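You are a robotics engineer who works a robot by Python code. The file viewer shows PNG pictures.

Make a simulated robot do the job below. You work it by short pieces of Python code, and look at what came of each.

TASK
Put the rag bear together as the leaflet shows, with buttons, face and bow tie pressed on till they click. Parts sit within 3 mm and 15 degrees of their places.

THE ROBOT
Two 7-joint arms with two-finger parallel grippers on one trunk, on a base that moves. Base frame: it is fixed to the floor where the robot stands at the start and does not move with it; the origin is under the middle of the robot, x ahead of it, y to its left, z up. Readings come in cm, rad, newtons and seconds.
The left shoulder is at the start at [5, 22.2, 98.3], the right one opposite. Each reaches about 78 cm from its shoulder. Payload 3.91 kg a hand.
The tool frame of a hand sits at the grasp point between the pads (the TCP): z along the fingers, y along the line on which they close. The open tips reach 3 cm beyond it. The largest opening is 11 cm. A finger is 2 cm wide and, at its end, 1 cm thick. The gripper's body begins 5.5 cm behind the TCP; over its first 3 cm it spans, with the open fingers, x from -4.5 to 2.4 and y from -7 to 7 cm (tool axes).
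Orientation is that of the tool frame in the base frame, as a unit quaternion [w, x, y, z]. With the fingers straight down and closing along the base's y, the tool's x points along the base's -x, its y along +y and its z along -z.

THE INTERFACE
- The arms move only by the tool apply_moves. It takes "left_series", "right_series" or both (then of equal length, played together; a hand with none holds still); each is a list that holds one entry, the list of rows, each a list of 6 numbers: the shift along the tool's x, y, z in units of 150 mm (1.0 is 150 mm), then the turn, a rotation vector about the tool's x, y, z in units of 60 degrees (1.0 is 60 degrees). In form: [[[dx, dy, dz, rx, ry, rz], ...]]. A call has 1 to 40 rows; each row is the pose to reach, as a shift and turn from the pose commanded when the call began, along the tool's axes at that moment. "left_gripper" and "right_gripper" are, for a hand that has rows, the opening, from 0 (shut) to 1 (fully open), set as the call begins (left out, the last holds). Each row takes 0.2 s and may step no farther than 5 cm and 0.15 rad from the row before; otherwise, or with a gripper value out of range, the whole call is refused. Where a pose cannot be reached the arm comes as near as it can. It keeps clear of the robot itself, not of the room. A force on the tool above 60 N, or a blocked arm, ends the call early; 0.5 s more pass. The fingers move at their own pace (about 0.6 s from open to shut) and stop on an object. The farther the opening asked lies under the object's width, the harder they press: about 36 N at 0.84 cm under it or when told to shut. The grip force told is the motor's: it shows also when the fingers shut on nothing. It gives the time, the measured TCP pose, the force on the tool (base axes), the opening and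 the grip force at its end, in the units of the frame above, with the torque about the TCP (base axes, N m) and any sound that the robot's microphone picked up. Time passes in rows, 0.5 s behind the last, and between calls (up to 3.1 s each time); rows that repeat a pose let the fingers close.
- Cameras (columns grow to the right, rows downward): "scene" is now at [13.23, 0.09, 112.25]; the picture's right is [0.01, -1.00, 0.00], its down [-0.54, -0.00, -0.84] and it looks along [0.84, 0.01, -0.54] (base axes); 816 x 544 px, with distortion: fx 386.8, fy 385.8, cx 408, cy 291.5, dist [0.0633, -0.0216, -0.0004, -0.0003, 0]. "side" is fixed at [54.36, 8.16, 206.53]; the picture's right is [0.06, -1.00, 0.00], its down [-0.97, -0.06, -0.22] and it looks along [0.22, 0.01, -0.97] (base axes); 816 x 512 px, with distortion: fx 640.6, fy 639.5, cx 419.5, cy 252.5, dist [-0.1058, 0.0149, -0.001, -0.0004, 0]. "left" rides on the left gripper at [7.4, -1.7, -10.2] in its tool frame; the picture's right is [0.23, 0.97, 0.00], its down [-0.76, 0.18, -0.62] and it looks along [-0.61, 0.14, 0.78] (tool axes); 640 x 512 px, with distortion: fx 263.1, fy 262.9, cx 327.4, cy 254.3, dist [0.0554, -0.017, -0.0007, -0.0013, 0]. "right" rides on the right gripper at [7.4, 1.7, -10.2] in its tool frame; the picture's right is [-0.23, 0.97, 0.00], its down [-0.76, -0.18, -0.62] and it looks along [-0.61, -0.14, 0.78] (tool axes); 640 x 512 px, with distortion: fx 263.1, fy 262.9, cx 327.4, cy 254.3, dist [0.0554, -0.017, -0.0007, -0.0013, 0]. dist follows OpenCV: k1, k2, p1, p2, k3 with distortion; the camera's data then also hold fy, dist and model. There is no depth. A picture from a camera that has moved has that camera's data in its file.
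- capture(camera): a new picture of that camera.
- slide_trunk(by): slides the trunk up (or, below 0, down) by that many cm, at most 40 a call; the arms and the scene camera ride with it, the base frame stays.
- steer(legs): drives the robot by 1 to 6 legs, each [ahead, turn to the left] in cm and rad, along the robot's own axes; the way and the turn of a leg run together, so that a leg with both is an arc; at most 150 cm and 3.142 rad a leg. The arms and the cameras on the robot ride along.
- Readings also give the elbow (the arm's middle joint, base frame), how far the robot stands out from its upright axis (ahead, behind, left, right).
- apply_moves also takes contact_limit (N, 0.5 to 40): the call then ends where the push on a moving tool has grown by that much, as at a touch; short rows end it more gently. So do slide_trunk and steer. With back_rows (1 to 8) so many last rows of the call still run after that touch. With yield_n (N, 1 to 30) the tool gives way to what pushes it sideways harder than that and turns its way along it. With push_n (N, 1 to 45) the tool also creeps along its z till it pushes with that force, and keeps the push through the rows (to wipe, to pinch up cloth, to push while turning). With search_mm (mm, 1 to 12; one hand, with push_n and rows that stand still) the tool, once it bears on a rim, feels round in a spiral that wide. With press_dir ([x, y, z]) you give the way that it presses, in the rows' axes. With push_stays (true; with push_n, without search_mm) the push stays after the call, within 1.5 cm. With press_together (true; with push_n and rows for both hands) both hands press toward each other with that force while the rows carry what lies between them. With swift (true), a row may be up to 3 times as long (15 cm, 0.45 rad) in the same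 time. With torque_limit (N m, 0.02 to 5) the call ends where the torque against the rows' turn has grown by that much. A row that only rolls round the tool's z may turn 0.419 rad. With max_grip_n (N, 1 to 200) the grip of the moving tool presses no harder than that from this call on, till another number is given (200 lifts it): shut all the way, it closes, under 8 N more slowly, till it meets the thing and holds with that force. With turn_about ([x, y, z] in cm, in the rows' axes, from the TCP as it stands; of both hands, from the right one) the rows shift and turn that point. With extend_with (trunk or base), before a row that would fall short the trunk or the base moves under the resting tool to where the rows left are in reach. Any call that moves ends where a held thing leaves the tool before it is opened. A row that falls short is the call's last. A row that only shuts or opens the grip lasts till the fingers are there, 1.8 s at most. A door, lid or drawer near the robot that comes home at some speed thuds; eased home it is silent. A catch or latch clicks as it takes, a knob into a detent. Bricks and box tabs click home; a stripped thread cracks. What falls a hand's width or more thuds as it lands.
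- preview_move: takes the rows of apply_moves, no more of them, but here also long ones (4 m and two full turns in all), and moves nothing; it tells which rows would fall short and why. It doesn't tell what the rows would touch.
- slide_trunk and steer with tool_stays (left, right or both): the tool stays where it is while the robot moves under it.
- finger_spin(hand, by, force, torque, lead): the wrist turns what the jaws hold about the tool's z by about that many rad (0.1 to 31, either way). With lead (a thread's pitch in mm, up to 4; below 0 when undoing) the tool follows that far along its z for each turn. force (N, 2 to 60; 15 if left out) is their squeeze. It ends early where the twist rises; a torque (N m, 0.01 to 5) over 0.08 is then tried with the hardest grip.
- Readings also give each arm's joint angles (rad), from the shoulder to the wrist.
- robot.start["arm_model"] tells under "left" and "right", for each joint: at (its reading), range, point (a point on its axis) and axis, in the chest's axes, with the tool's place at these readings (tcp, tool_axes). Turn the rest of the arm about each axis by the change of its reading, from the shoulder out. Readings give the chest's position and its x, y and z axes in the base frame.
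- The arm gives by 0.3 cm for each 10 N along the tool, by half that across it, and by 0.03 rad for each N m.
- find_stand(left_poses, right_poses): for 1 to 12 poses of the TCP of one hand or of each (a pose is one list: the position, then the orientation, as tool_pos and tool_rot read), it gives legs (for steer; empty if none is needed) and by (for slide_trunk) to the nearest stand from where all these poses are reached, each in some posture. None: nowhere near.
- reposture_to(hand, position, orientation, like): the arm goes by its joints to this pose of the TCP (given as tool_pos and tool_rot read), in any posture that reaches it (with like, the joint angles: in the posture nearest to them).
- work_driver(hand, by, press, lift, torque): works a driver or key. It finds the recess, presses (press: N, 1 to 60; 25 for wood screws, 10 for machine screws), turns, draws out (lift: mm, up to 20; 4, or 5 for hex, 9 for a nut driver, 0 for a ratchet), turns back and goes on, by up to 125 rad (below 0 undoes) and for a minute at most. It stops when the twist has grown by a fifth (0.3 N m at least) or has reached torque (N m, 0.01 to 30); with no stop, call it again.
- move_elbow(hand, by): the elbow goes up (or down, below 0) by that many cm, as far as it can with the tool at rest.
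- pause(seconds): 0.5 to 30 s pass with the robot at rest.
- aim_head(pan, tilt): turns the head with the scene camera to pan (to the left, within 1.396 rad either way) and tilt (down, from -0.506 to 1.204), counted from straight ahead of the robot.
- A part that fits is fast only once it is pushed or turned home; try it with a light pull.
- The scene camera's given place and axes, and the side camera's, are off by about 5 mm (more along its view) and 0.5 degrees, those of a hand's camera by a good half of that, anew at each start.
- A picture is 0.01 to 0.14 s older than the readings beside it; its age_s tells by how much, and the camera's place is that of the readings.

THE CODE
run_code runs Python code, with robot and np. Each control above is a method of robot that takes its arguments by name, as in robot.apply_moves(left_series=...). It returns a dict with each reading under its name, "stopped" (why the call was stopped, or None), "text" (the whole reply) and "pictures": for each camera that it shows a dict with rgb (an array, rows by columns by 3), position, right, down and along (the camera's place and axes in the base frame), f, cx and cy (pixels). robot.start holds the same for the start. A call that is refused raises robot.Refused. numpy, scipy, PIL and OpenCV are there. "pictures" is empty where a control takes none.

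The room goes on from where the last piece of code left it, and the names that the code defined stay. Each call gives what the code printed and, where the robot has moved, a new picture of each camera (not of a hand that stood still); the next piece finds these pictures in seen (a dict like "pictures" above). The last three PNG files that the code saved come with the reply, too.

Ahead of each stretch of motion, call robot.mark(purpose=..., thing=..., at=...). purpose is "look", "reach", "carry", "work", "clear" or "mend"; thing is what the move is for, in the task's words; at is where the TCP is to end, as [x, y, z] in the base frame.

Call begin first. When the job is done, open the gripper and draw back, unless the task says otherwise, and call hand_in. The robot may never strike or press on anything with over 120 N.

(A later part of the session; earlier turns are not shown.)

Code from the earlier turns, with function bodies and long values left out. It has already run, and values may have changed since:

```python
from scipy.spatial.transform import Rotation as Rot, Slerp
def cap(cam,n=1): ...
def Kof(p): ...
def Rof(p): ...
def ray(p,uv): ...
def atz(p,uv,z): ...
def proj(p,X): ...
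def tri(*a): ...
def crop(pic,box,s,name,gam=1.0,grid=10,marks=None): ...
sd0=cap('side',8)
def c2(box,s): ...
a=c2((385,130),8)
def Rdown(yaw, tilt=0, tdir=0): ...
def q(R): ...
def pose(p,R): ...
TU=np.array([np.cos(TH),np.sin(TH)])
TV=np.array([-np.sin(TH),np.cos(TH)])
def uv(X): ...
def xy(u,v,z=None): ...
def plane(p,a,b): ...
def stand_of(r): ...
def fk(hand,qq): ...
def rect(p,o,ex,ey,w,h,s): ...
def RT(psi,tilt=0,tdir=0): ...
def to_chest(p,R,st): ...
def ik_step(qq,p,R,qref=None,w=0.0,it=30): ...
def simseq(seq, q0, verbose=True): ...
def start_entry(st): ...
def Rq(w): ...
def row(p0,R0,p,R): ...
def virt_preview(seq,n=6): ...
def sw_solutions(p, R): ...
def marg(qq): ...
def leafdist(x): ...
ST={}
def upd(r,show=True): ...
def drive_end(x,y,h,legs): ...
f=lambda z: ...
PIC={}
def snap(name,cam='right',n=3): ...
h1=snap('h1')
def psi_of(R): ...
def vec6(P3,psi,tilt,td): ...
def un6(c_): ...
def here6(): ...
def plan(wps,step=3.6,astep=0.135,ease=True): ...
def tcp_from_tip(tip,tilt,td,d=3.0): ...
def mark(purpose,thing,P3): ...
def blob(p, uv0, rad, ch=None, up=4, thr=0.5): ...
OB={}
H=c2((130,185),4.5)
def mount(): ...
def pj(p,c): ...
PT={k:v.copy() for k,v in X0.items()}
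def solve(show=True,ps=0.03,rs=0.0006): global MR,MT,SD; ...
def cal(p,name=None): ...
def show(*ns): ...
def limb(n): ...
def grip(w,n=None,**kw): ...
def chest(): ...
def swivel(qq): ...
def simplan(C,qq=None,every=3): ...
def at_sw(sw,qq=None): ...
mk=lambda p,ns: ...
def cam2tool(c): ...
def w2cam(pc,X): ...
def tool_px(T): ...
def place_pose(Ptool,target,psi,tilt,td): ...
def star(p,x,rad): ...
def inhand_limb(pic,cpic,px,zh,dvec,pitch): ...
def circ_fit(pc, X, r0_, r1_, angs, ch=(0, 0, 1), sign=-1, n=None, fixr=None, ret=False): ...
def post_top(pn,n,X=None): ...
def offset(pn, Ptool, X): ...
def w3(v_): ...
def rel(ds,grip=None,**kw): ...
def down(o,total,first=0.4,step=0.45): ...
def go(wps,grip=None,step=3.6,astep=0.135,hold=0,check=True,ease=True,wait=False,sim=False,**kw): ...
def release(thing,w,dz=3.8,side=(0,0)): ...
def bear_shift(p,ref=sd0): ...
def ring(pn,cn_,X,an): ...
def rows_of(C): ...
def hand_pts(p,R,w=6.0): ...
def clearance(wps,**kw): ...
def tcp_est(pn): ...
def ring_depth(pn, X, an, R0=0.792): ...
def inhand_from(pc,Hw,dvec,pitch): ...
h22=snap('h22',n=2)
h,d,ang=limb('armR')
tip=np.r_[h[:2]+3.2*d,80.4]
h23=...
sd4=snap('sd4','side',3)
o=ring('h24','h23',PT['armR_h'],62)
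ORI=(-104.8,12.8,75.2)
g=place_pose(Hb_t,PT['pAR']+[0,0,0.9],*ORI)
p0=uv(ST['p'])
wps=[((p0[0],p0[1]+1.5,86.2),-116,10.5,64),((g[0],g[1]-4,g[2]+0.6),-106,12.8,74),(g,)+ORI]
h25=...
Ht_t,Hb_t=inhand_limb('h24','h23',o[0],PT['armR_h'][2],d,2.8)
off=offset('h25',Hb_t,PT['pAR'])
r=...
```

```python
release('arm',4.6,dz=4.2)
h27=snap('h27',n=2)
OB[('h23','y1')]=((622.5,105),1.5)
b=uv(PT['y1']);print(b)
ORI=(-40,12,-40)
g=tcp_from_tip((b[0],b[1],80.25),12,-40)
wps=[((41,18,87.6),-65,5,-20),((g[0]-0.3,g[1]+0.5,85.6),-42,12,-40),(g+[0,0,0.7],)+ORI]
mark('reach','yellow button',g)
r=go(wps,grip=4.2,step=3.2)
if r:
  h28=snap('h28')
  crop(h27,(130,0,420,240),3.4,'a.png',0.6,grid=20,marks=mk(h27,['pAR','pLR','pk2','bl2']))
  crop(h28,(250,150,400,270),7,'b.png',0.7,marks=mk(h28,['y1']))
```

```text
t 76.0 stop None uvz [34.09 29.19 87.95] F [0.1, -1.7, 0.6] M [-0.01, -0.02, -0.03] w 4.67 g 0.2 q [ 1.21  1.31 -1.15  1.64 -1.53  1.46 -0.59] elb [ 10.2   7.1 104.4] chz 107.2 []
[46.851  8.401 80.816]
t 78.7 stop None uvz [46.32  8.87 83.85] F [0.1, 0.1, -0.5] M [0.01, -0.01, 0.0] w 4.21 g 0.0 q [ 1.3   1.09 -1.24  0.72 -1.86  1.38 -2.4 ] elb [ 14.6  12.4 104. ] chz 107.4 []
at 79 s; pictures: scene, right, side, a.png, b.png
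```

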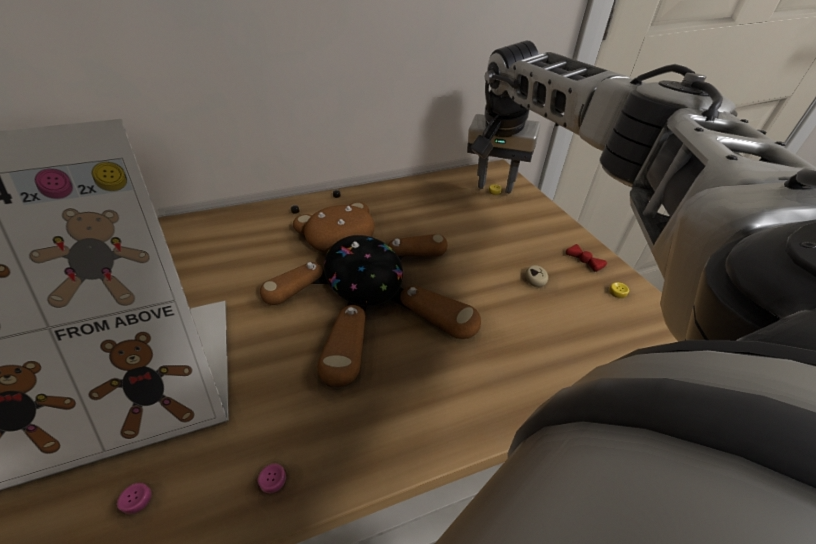

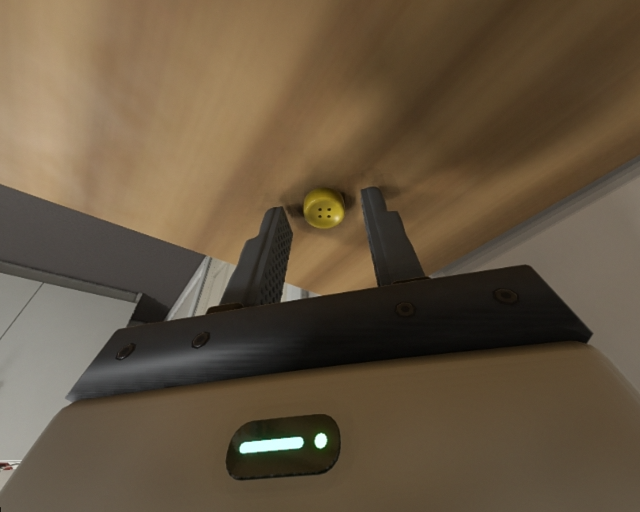

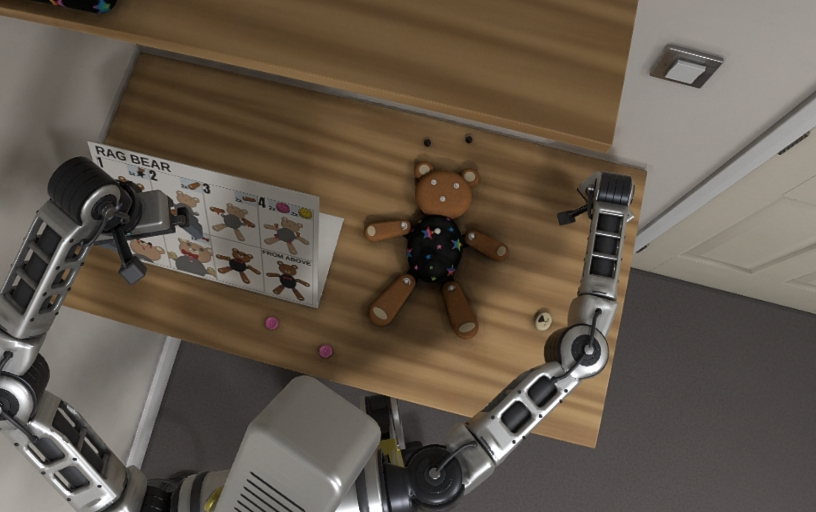

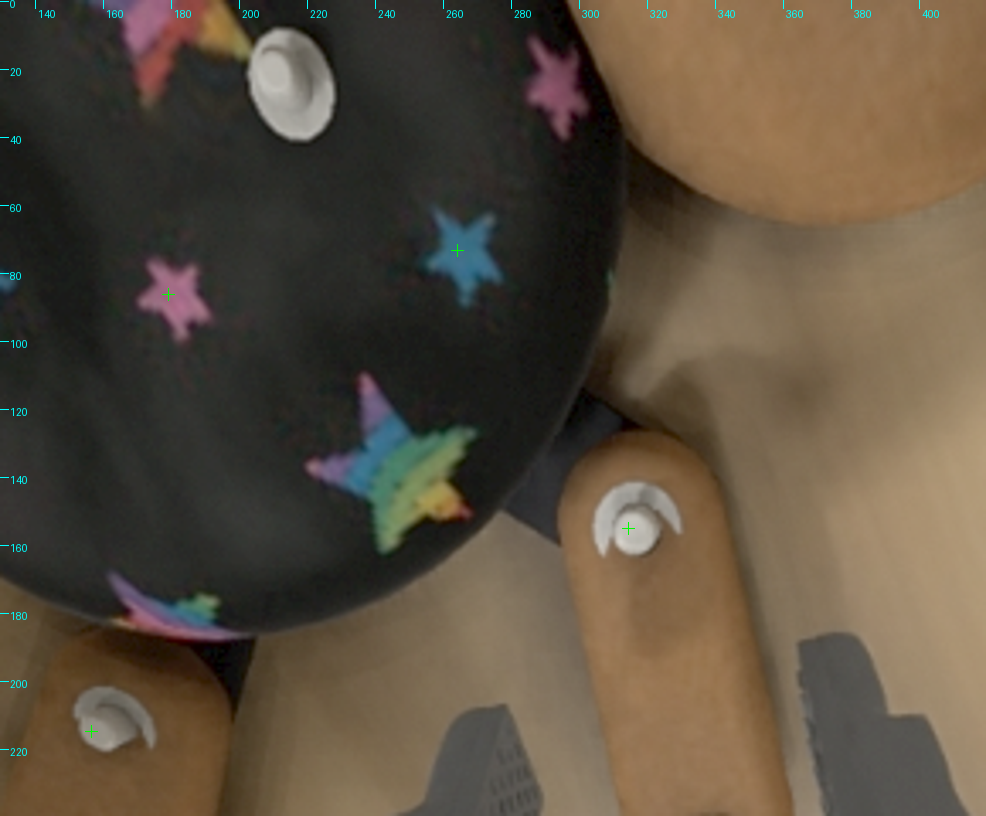

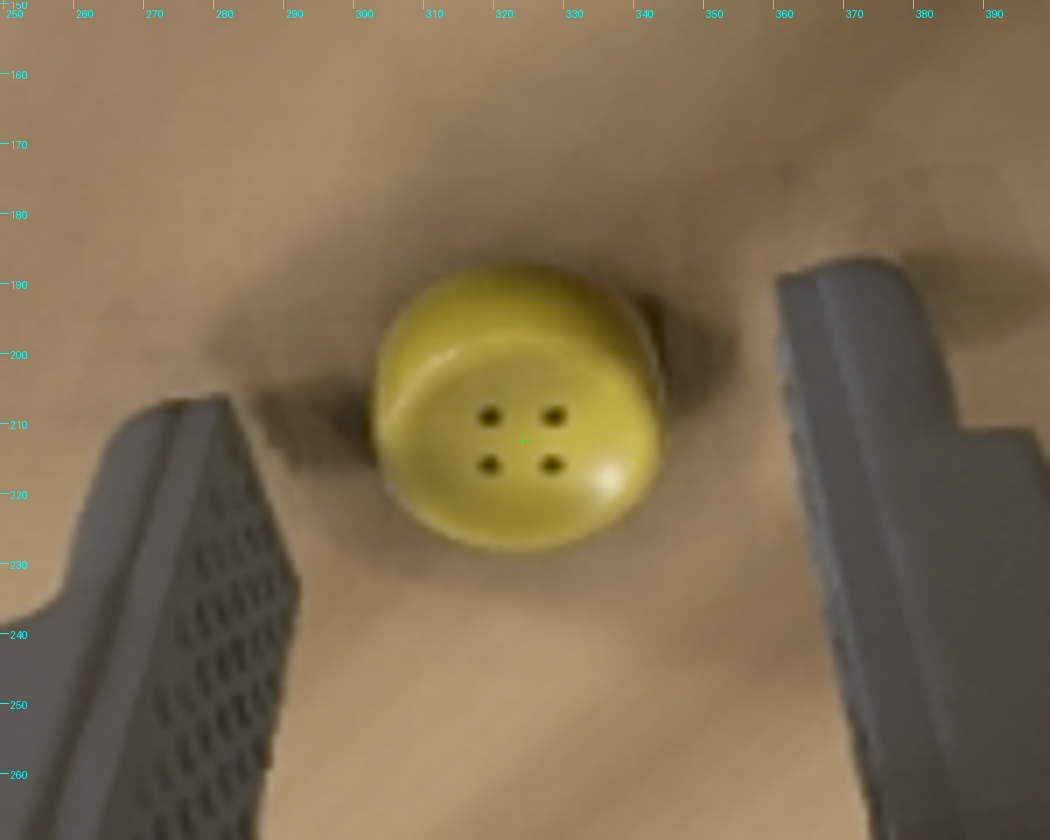

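```python
from scipy.ndimage import gaussian_filter, maximum_filter
def holes4(p,x,rad=12,z=80.8,sig=1.3):
    u,v=int(round(x[0])),int(round(x[1]));g=np.log(p['avg'].sum(2)+10);D_=gaussian_filter(g,sig*2.2)-gaussian_filter(g,sig*0.8)
    W=D_[v-rad:v+rad+1,u-rad:u+rad+1];m=(W==maximum_filter(W,5));m[0]=m[-1]=m[:,0]=m[:,-1]=False
    yy,xx=np.nonzero(m);k=np.argsort(-W[yy,xx])[:4];pts=[]
    for y_,x_ in zip(yy[k],xx[k]):
        dx=0.5*(W[y_,x_-1]-W[y_,x_+1])/(W[y_,x_-1]-2*W[y_,x_]+W[y_,x_+1]);dy=0.5*(W[y_-1,x_]-W[y_+1,x_])/(W[y_-1,x_]-2*W[y_,x_]+W[y_+1,x_])
        pts.append((u-rad+x_+dx,v-rad+y_+dy))
    pc=cal(p);Pw=np.array([atz(pc,t_,z) for t_ in pts]);c_=Pw.mean(0)
    return tuple(proj(pc,c_)[0]),np.linalg.norm(Pw-c_,axis=1).round(3)
o=holes4(h28,(324,212.5),10);print(o);OB[('h28','y1')]=(o[0],.3)
o=holes4(h23,(622,105),15);print(o);OB[('h23','y1')]=(o[0],.8)
for n,x,rad in (('pk2',(181,87),16),('bl2',(265.5,74),18)): OB[('h27',n)]=(star(h27,x,rad),.5)
OB[('h27','pAR')]=(c2((130,0),3.4)(636,531),.5);OB[('h27','pLR')]=(c2((130,0),3.4)(102,731),.7)
solve(ps=0.1,rs=0.002);show('y1','pAR')
tipnow=uv((tcp_est('h28')+ST['p'])/2+ST['R'].apply([0,0,3]));dv=np.r_[uv(PT['y1'])[:2]-uv(tcp_est('h28')+ST['R'].apply([0,0,2.7]))[:2],80.24-tipnow[2]];print(tipnow,dv)
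r=rel([dv*[1,1,.6],dv,dv,dv,dv],grip=0,max_grip_n=40)
h29=snap('h29')
o=holes4(h29,(324,219),10);print(o)
crop(h29,(250,150,400,270),7,'b.png',0.7,marks=[o[0]])
```

```text
((np.float64(324.05015915822344), np.float64(212.56030622190372)), array([0.369, 0.37 , 0.371, 0.368]))
((np.float64(622.3010526107114), np.float64(104.38240187907147)), array([0.373, 0.359, 0.355, 0.367]))
{'scene': array([-0.15,  0.46, -0.77,  0.28,  0.09,  0.26]), 'side': array([ 0.18, -0.07,  0.37,  0.16,  0.12, -0.05]), 'right': array([ 0.13,  0.05, -0.11,  0.07,  0.04, -0.2 ])} fing [0.98 3.03 0.05] 1.3
big: [('h13', 'tFR', [-1.2, 1.1]), ('h20', 'lf', [-1.3, -0.2]), ('h20', 'eyeL', [0.0, 1.1]), ('h22', 'pk1', [-1.4, -1.1]), ('sc0', 'earR', [-1.2, 0.2])]
y1 [46.85  8.38 80.81] [0.08 0.08 0.13]
pAR [34.92 32.61 82.71] [0.05 0.05 0.12]
[46.814  8.436 80.915] [ 0.072 -0.058 -0.675]
t 79.7 stop None uvz [46.4   8.78 83.78] F [-2.2, 0.3, 7.4] M [-0.02, 0.07, 0.02] w 2.25 g 36.1 q [ 1.29  1.08 -1.24  0.7  -1.86  1.37 -2.41] elb [ 14.4  12.7 103.6] chz 107.34 []
((np.float64(324.49244939051704), np.float64(214.79394224509863)), array([0.36 , 0.367, 0.361, 0.367]))
at 80 s; pictures: scene, right, side, b.png
```

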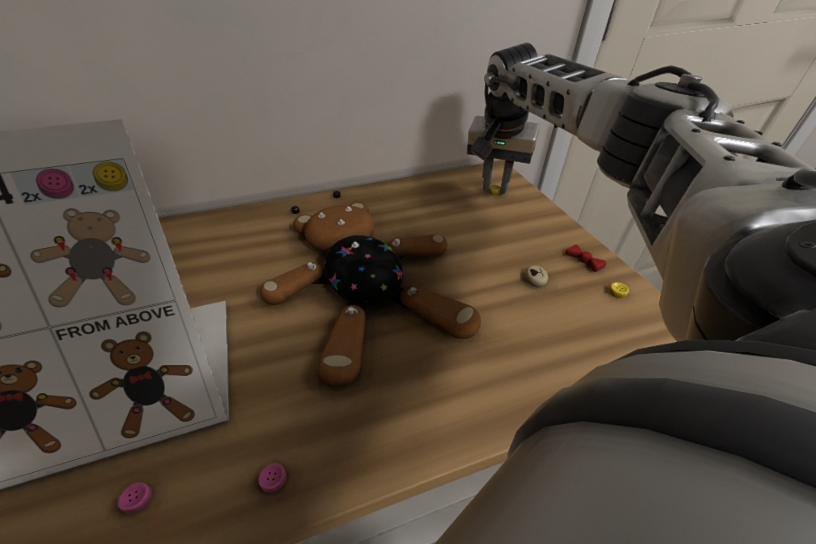

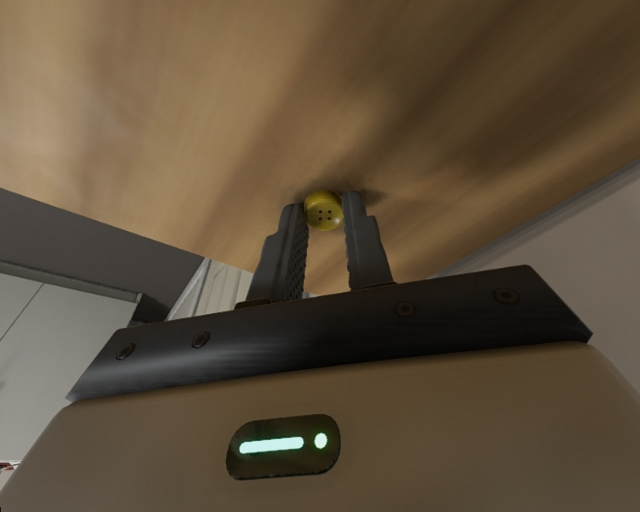

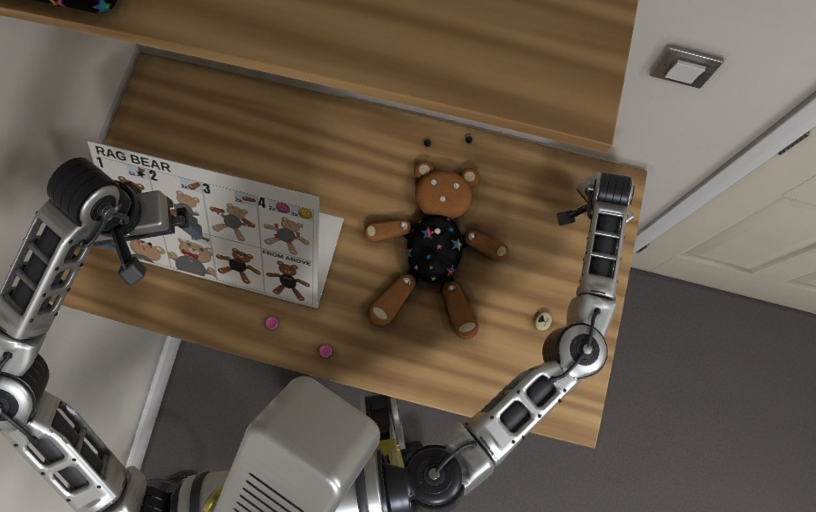

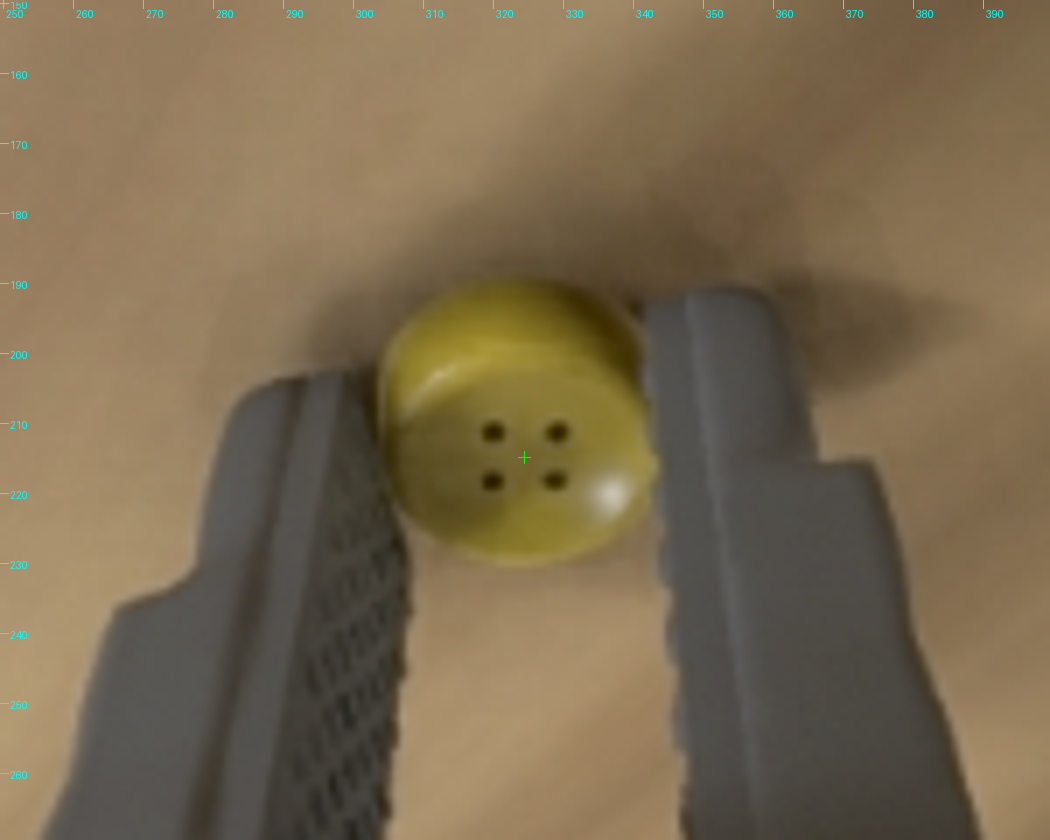

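```python
mark('mend','yellow button',g)
r=robot.apply_moves(right_series=[[[0.]*6,[0.]*6]],right_gripper=3.2/11);upd(r)
h30=snap('h30',n=2);o=holes4(h30,(324,219),11);print(o,uv(ST['p']+ST['R'].apply([0,0,3])))
crop(h30,(250,150,400,270),7,'b.png',0.7,marks=[o[0]])
```

```text
t 80.9 stop None uvz [46.46  8.75 83.43] F [-1.1, 0.0, -0.2] M [0.01, 0.01, 0.0] w 3.26 g 0.0 q [ 1.29  1.08 -1.24  0.7  -1.86  1.37 -2.41] elb [ 14.4  12.7 103.6] chz 107.43 []
((np.float64(323.453827672022), np.float64(216.64345855167778)), array([0.368, 0.368, 0.365, 0.377])) [46.943  8.346 80.496]
at 81 s; pictures: scene, right, side, b.png
```

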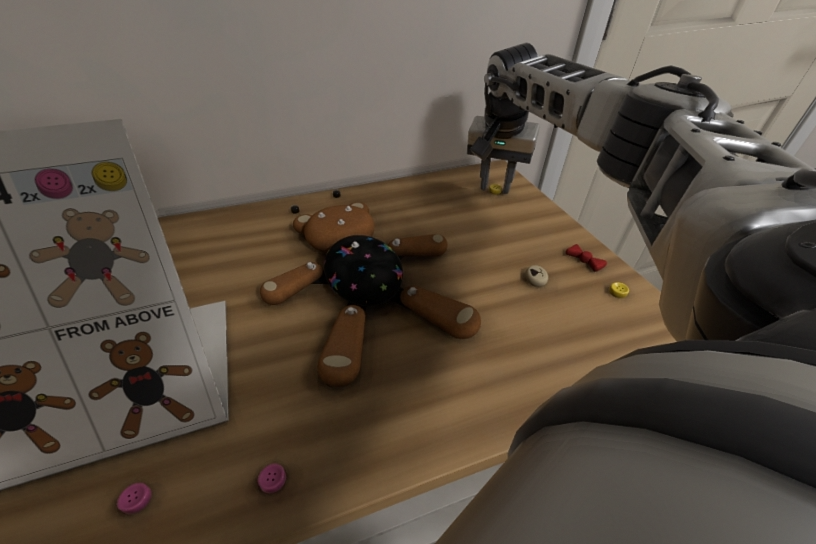

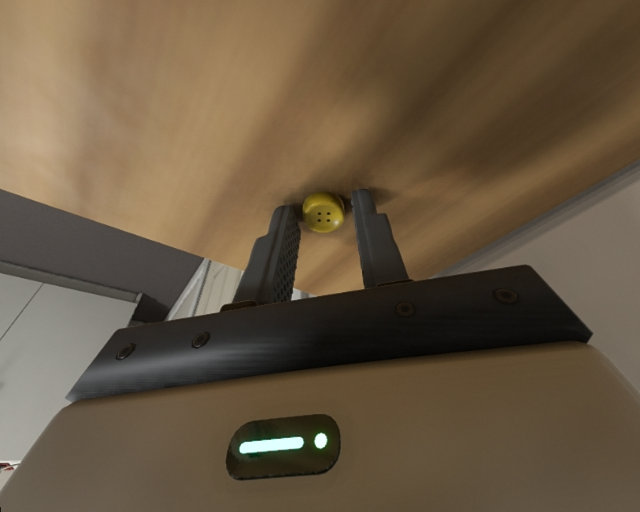

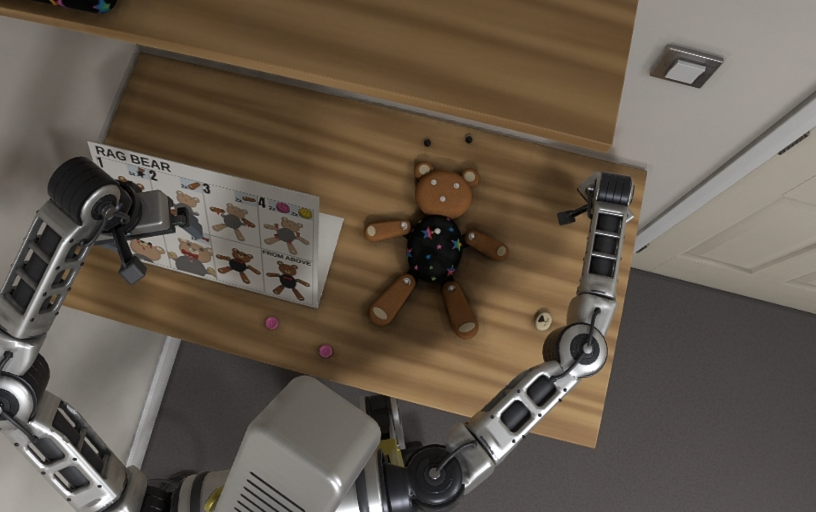

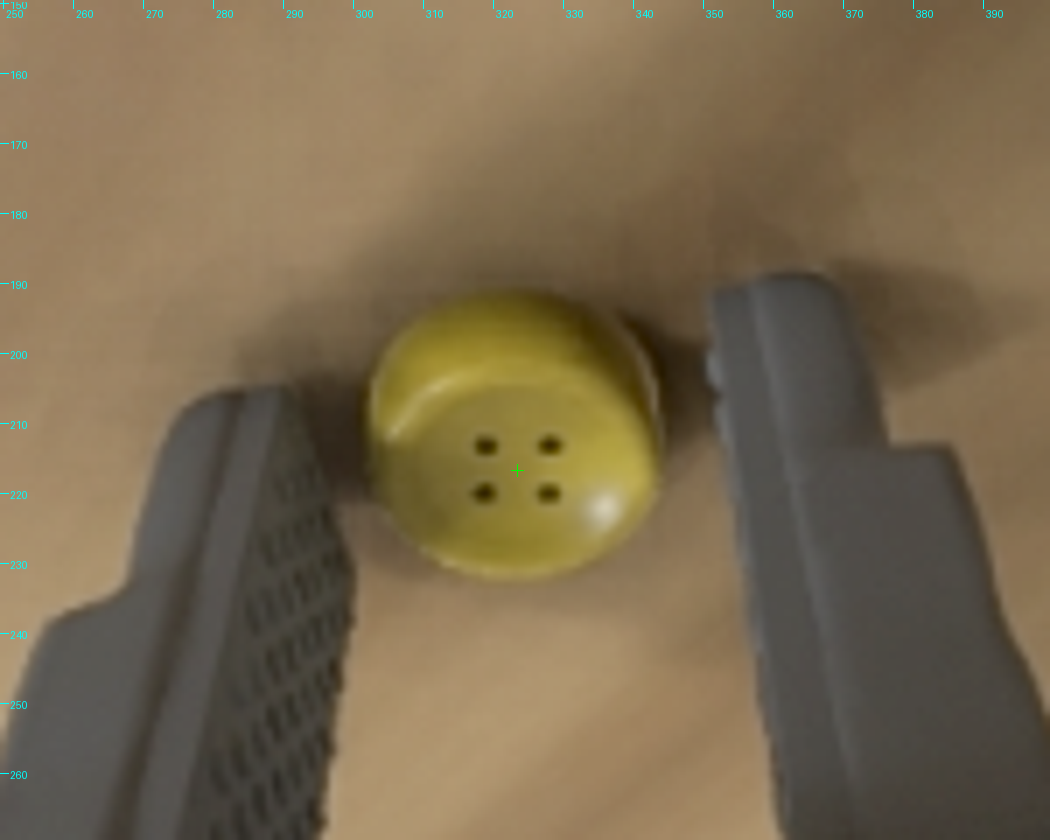

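```python
r=rel([(0.08,-0.06,-0.27)])
r=grip(0,40)
h31=snap('h31');o=holes4(h31,(324,221),11);print(o)
def bw(p,x):
    # width of the button across the line of sight, for its depth
    pc=cal(p);X=atz(pc,x,80.8);v_=(X-pc['position'])[:2];a0=np.degrees(np.arctan2(v_@TV,v_@TU))
    return circ_fit(pc,X+[0,0,0.0],0.95,1.45,np.arange(a0-55,a0+56,4),ch=(0,1,-1.3),sign=-1)
for p_,x in ((h28,(324.05,212.56)),(h30,(323.45,216.64)),(h31,o[0])): b_=bw(p_,x);print(uv(b_[0]),b_[1:],uv(atz(cal(p_),x,80.8)))
crop(h31,(250,150,400,270),7,'b.png',0.7,marks=[o[0]])
```

```text
t 81.5 stop None uvz [46.44  8.7  83.16] F [0.2, 0.0, 2.1] M [-0.03, 0.05, -0.01] w 3.2 g 0.1 q [ 1.28  1.08 -1.24  0.7  -1.86  1.36 -2.41] elb [ 14.4  12.5 103.8] chz 107.44 []
t 82.1 stop None uvz [46.42  8.67 83.17] F [0.1, -0.2, 1.9] M [-0.02, 0.0, 0.01] w 2.26 g 36.0 q [ 1.28  1.08 -1.24  0.7  -1.86  1.36 -2.41] elb [ 14.8  12.7 103.6] chz 107.44 []
((np.float64(324.8247572390489), np.float64(220.74349849219368)), array([0.364, 0.367, 0.37 , 0.364]))
[46.92   8.309 80.8  ] (np.float64(1.112), 0.008, 28) [46.829  8.377 80.8  ]
[47.088  8.14  80.8  ] (np.float64(1.118), 0.007, 28) [46.996  8.202 80.8  ]
[46.839  8.297 80.8  ] (np.float64(1.181), 0.005, 28) [46.79   8.296 80.8  ]
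at 82 s; pictures: scene, right, side, b.png
```

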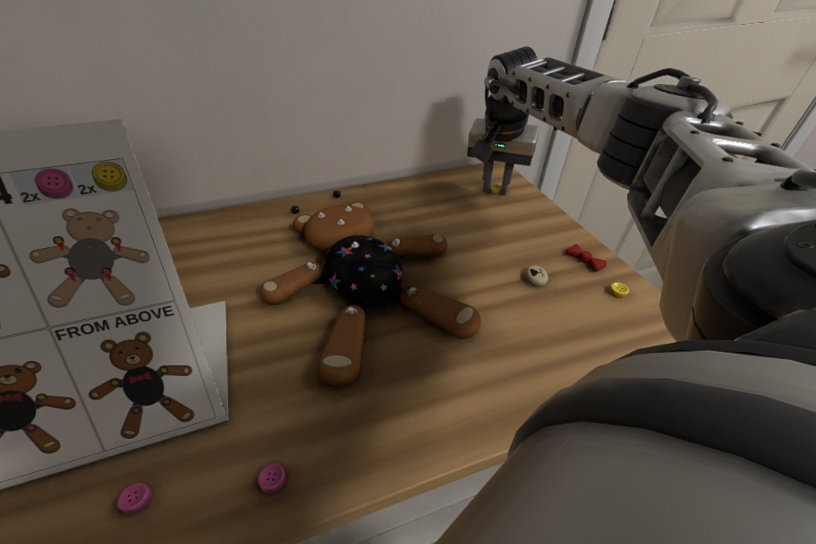

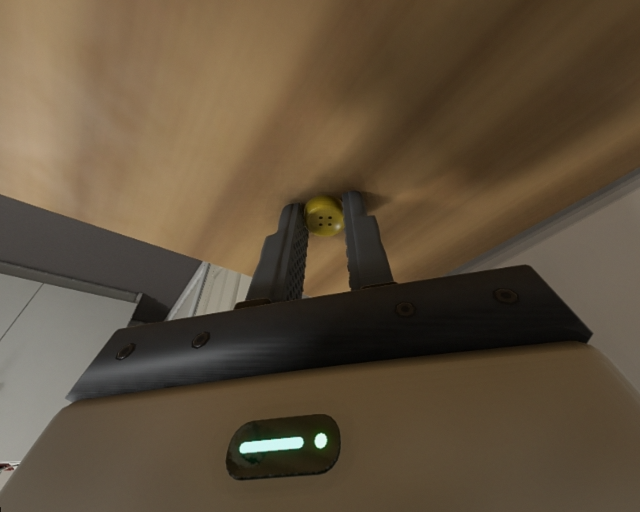

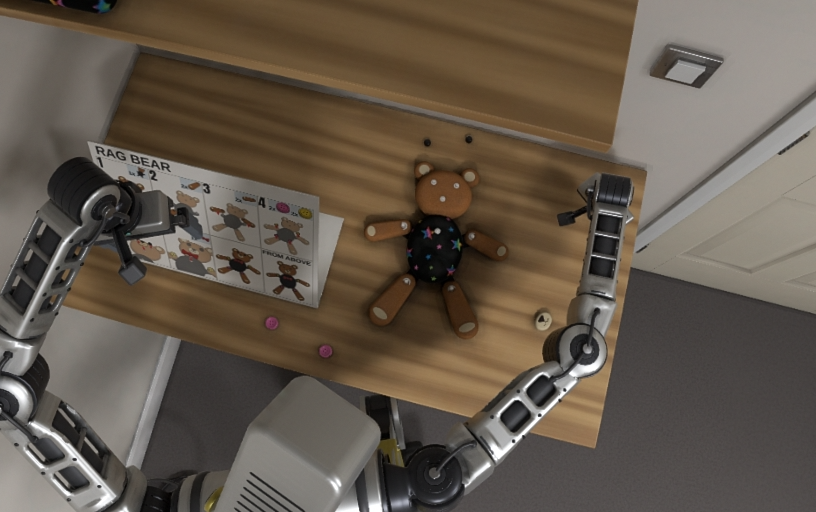

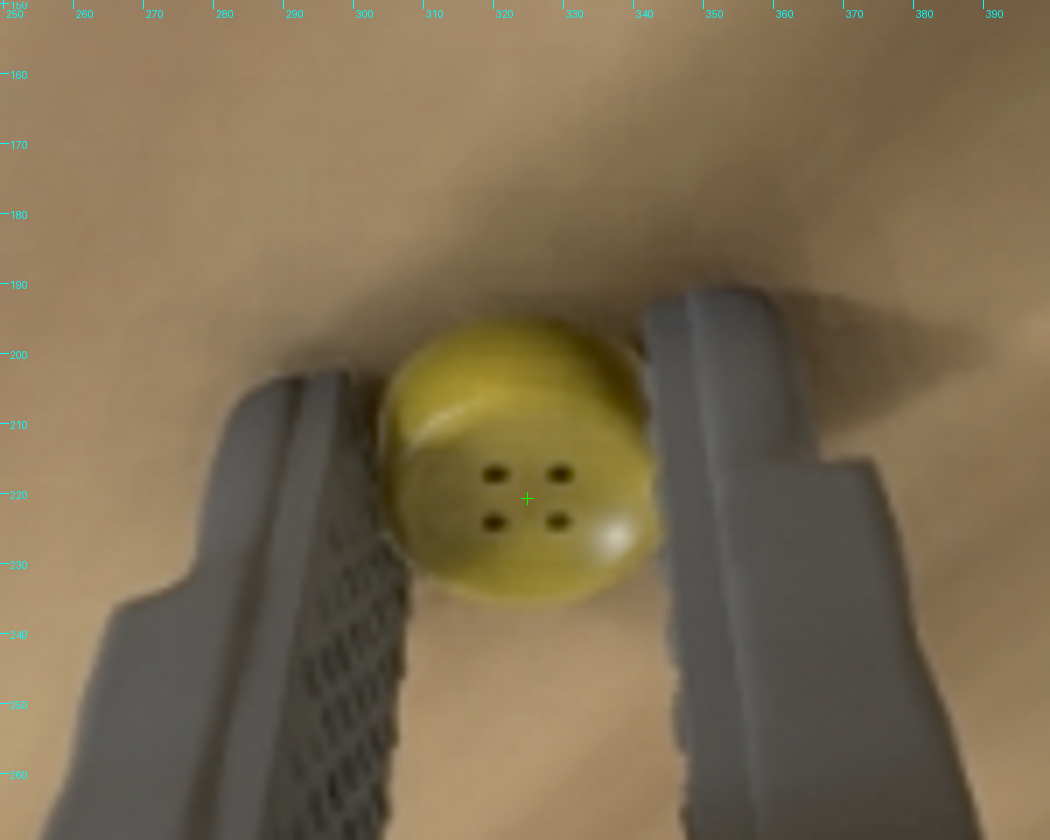

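```python
def avgcam(pn):
    p=dict(PIC[pn]);p['position']=0.5*(p['position']+p['tp']+p['tR'].apply(MT));Rm=Rot.concatenate([Rot.from_matrix(Rof(p)),p['tR']*MR]).mean().as_matrix()
    p['right'],p['down'],p['along']=Rm.T;return cal(p)
def inhand(pn,px,z,zb=80.0):
    pc=avgcam(pn);X=atz(pc,px,z);return cam2tool(w2cam(pc,X)),cam2tool(w2cam(pc,np.r_[X[:2],zb]))
Bt,Bb=inhand('h31',o[0],PT['y1'][2]);print(Bt,Bb,psi_of(ST['R']))
ps_,ti_,td_=psi_of(ST['R']);ORI=(-60,ti_,td_-60-ps_)
g=place_pose(Bb,PT['pAR']+[0,0,2.0],*ORI);print(g);p0=uv(ST['p'])
mark('carry','yellow button',g-[0,0,2.5])
r=go([((p0[0]-1,p0[1]+2,86.5),-42,12,-42),((g[0]+1.5,g[1]-3.5,g[2]+0.5),-58,12,-58),(g,)+ORI],step=3.0)
h32=snap('h32');print(holes4(h32,(324.8,220.7),11)[0])
crop(h32,(150,0,520,260),3.4,'a.png',0.6,grid=20,marks=np.r_[tool_px([Bt,Bb]),mk(h32,['pAR','pLR','pk2','bl2','sBow','bl1'])])
crop(h32,(285,150,365,245),10,'b.png',0.6,marks=np.r_[tool_px([Bt,Bb]),mk(h32,['pAR'])])
```

```text
[-0.153  0.02   2.441] [0.019 0.019 3.237] (np.float64(-40.216310334464964), np.float64(12.167224102568374), np.float64(-39.84799005337704))
[34.565 33.169 87.881]
t 84.7 stop None uvz [34.37 32.96 87.64] F [0.6, 0.7, 0.6] M [-0.03, 0.0, 0.0] w 2.26 g 36.4 q [ 1.29  1.04 -1.23  1.65 -1.9   1.78 -1.13] elb [ 15.2  13.6 103.4] chz 107.44 []
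(np.float64(324.78349018595577), np.float64(220.71911698319386))
at 85 s; pictures: scene, right, side, a.png, b.png
```

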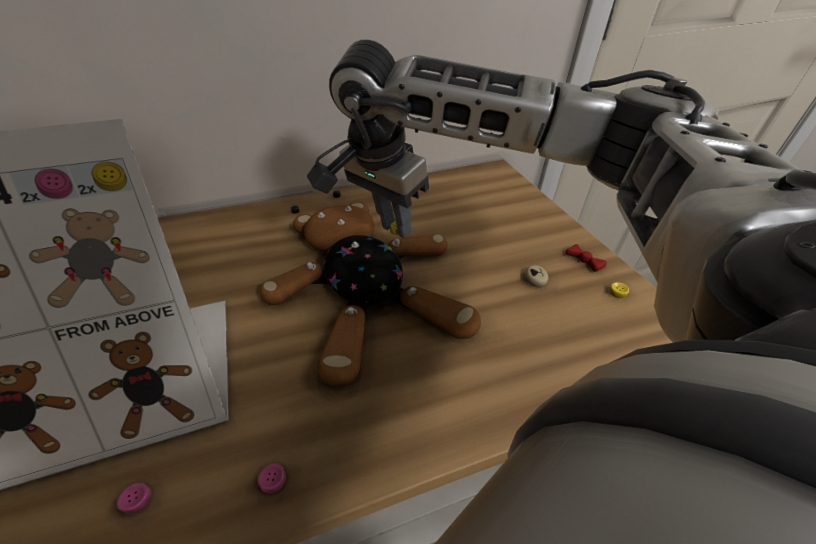

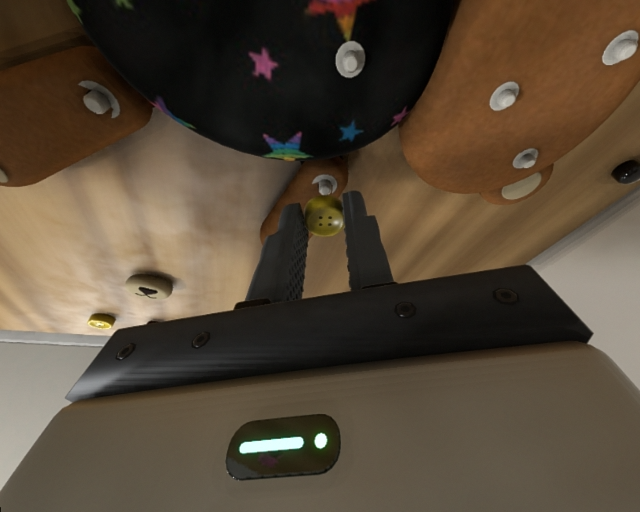

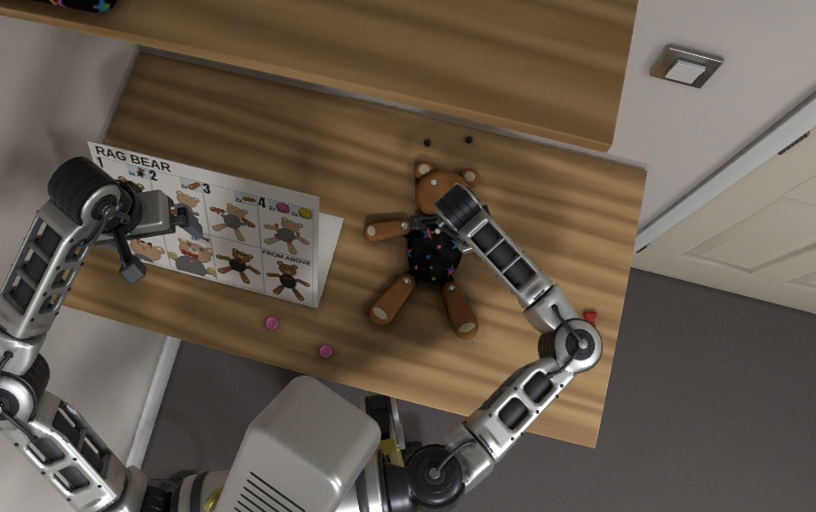

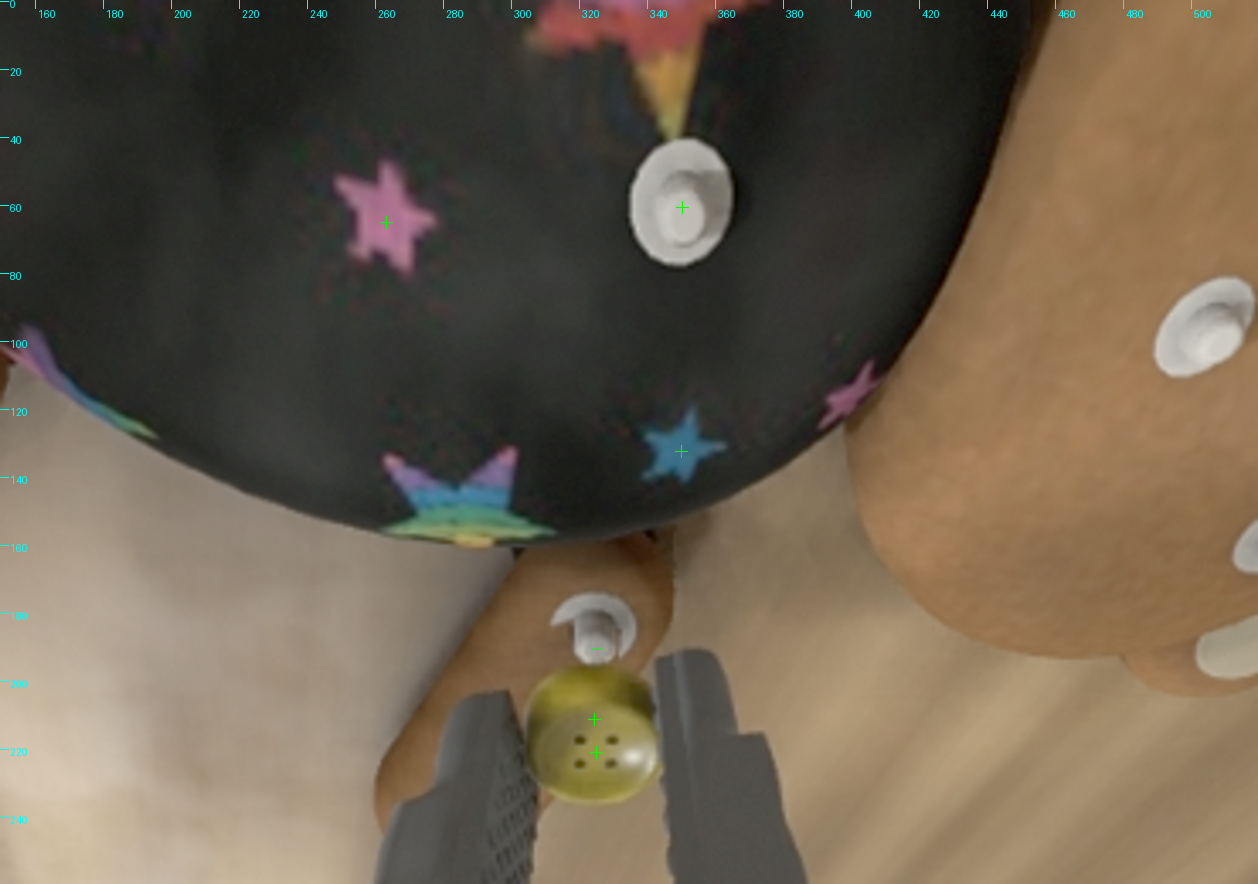

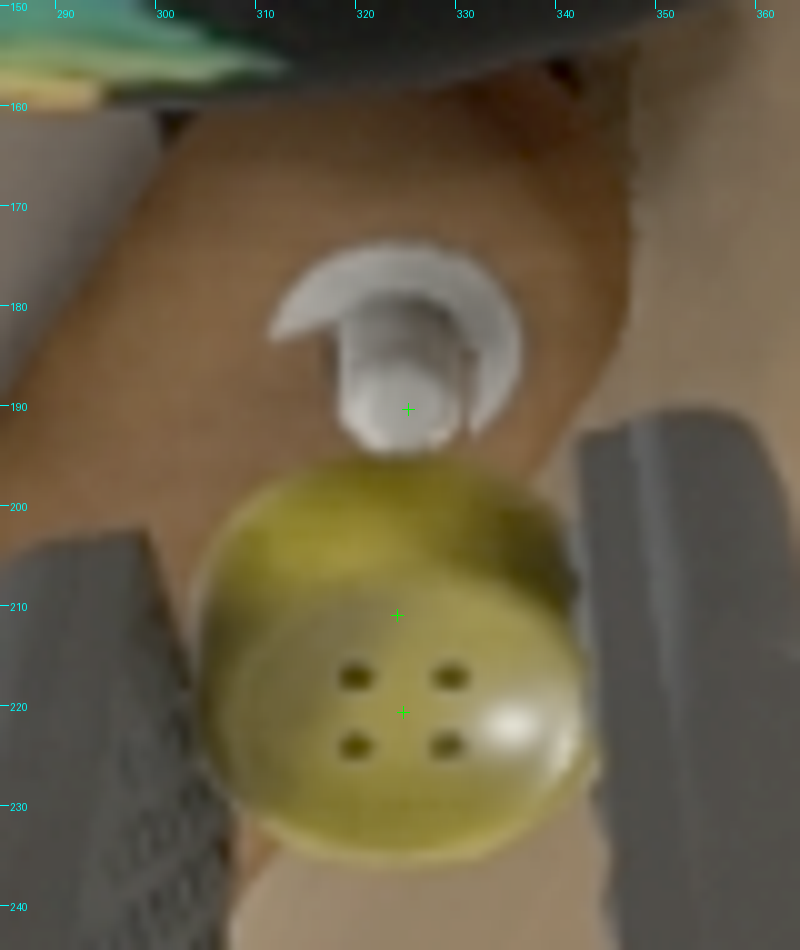

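```python
OB[('h32','pAR')]=((324.5,190.4),.4)
for n,x,rad in (('pk2',(263,64),21),('bl2',(350,131),15)): OB[('h32',n)]=(star(h32,x,rad),.5)
solve(ps=0.1,rs=0.002,show=False)
def stud(pn,n,angs=np.arange(0,360,10)):
    pc=cal(PIC[pn],pn);o=circ_fit(pc,PT[n],0.42,0.75,angs);return tuple(proj(pc,o[0])[0]),o[1],o[2]
for pn,n in (('h32','sBow'),('h32','sNose'),('h32','sER'),('h32','sEL'),('h27','sBow'),('h1','sBow'),('h1','sNose'),('h1','sEL')):
    o_=stud(pn,n);print(pn,n,np.round(o_[0],1),o_[1:],proj(cal(PIC[pn],pn),PT[n]).round(1));OB[(pn,n)]=(o_[0],.5)
solve(ps=0.1,rs=0.002);show('pAR','sBow','sNose','sER','sEL','y1')
Bt,Bb=inhand('h31',o[0],PT['y1'][2])
off=offset('h32',Bb,PT['pAR']);print(off,'reading',uv(PT['pAR'])-uv(ST['p']+ST['R'].apply(Bb)),'axis',ST['R'].apply(Bt-Bb))
crop(h32,(470,20,640,210),6,'a.png',0.6,marks=proj(cal(h32,'h32'),[PT[n] for n in ('sNose','sER','sEL','eyeR')]))
```

```text
h32 sBow [349.9  59.7] (np.float64(0.551), 0.003) [[349.9  59.6]]
h32 sNose [503.5  96.2] (np.float64(0.551), 0.005) [[503.7  94.8]]
h32 sER [524.7 158.2] (np.float64(0.555), 0.008) [[524.9 157.4]]
h32 sEL [619.5  47.8] (np.float64(0.553), 0.007) [[619.6  45.8]]
h27 sBow [215.3  24.7] (np.float64(0.553), 0.003) [[216.1  24.5]]
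h1 sBow [242.3 282.3] (np.float64(0.574), 0.01) [[242.3 282.2]]
h1 sNose [302.5 277.5] (np.float64(0.555), 0.004) [[302.5 277.2]]
h1 sEL [329.3 257.6] (np.float64(0.547), 0.007) [[329.2 257.3]]
{'scene': array([-0.17,  0.47, -0.78,  0.29,  0.11,  0.26]), 'side': array([ 0.16, -0.06,  0.37,  0.16,  0.12, -0.03]), 'right': array([ 0.11,  0.05, -0.1 ,  0.07,  0.09, -0.19])} fing [0.98 3.03 0.05] 1.3
big: [('h13', 'tFR', [-1.2, 1.1]), ('h20', 'lf', [-1.3, -0.1]), ('h20', 'eyeL', [0.0, 1.1]), ('h22', 'pk1', [-1.4, -1.1]), ('sc0', 'earR', [-1.2, 0.2])]
pAR [34.91 32.61 82.71] [0.04 0.05 0.11]
sBow [33.69 39.52 84.29] [0.04 0.04 0.11]
sNose [40.47 40.13 84.06] [0.06 0.05 0.12]
sER [43.89 38.12 84.04] [0.06 0.05 0.12]
sEL [43.47 42.71 84.04] [0.06 0.05 0.12]
y1 [46.85  8.38 80.81] [0.08 0.08 0.12]
[ 0.086  0.079 -1.86 ] reading [ 0.201  0.204 -1.765] axis [ 0.003 -0.001  0.813]
at 85 s; pictures: a.png
```

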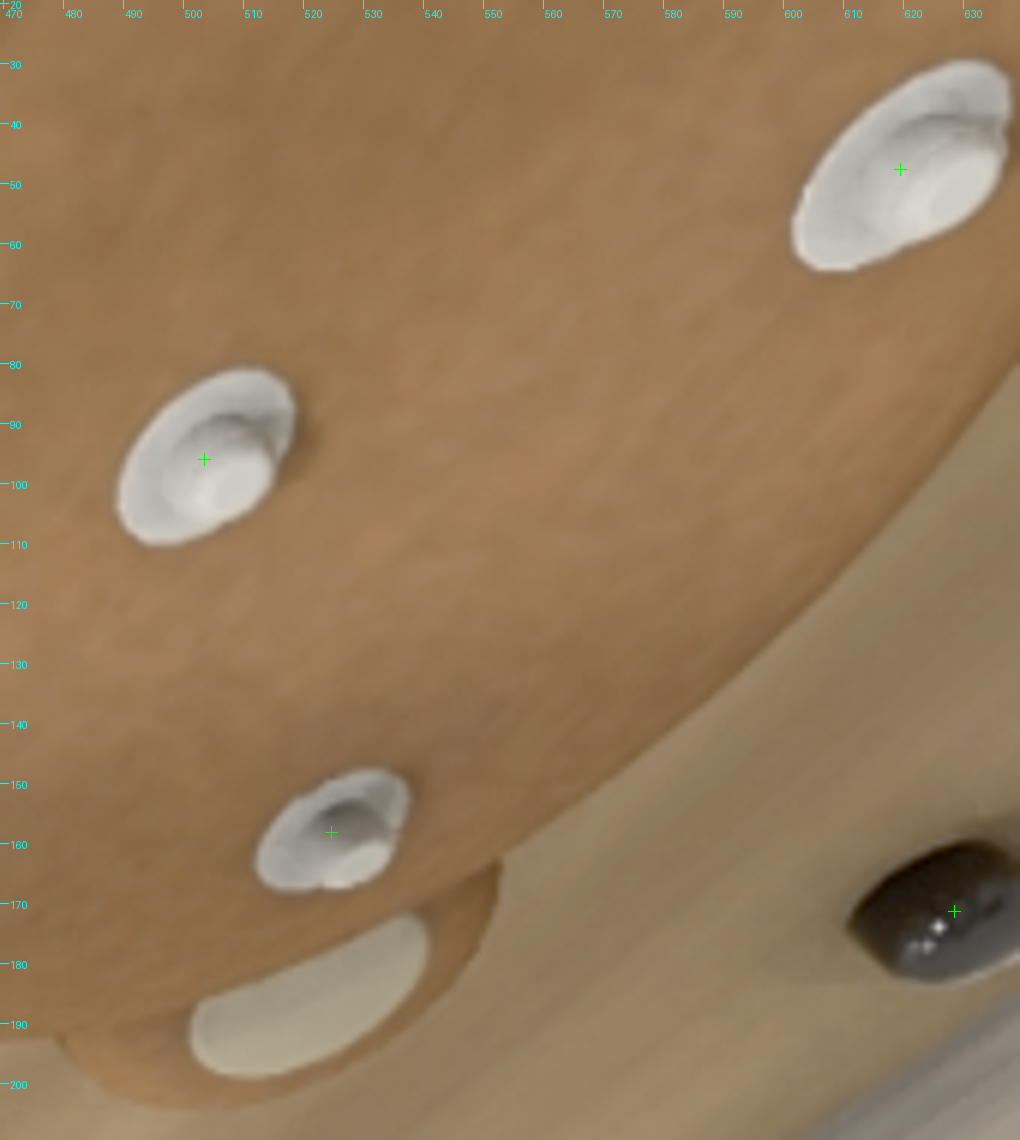

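```python
z0=uv(ST['p'])[2]
mark('carry','yellow button',uv(ST['p'])+[0,0,-2.4])
ds=[(0.1,0.09,-z) for z in (0.45,0.95,1.4,1.7,1.9,2.05,2.2,2.35,2.5,2.65)]
r=rel(ds,contact_limit=4)
print(r['text'][r['text'].find('head pan'):],z0-uv(ST['p'])[2])
h33=snap('h33');sc9=snap('sc9','scene',3);print(holes4(h33,(324.8,220.7),11)[0])
crop(h33,(270,150,380,250),9,'b.png',0.6,marks=np.r_[tool_px([Bt,Bb]),mk(h33,['pAR'])])
```

```text
t 87.5 stop stopped in row 10 (right hand): the force on the tool changed by as much as was asked; the commanded pose now lies on the row's line, as far along as the tool got uvz [34.52 33.28 85.43] F [-1.3, 0.2, 1.6] M [-0.05, -0.04, -0.01] w 2.26 g 36.5 q [ 1.25  1.03 -1.24  1.64 -1.92  1.72 -1.13] elb [ 14.9  13.9 102.6] chz 107.43 ['heard: snap']
head pan, tilt: [-0.75, 0.782]
heard: snap
stopped in row 10 (right hand): the force on the tool changed by as much as was asked; the commanded pose now lies on the row's line, as far along as the tool got 2.2099999999999937
(np.float64(324.7872415420461), np.float64(220.733989731879))
at 87 s; pictures: scene, right, side, b.png
```

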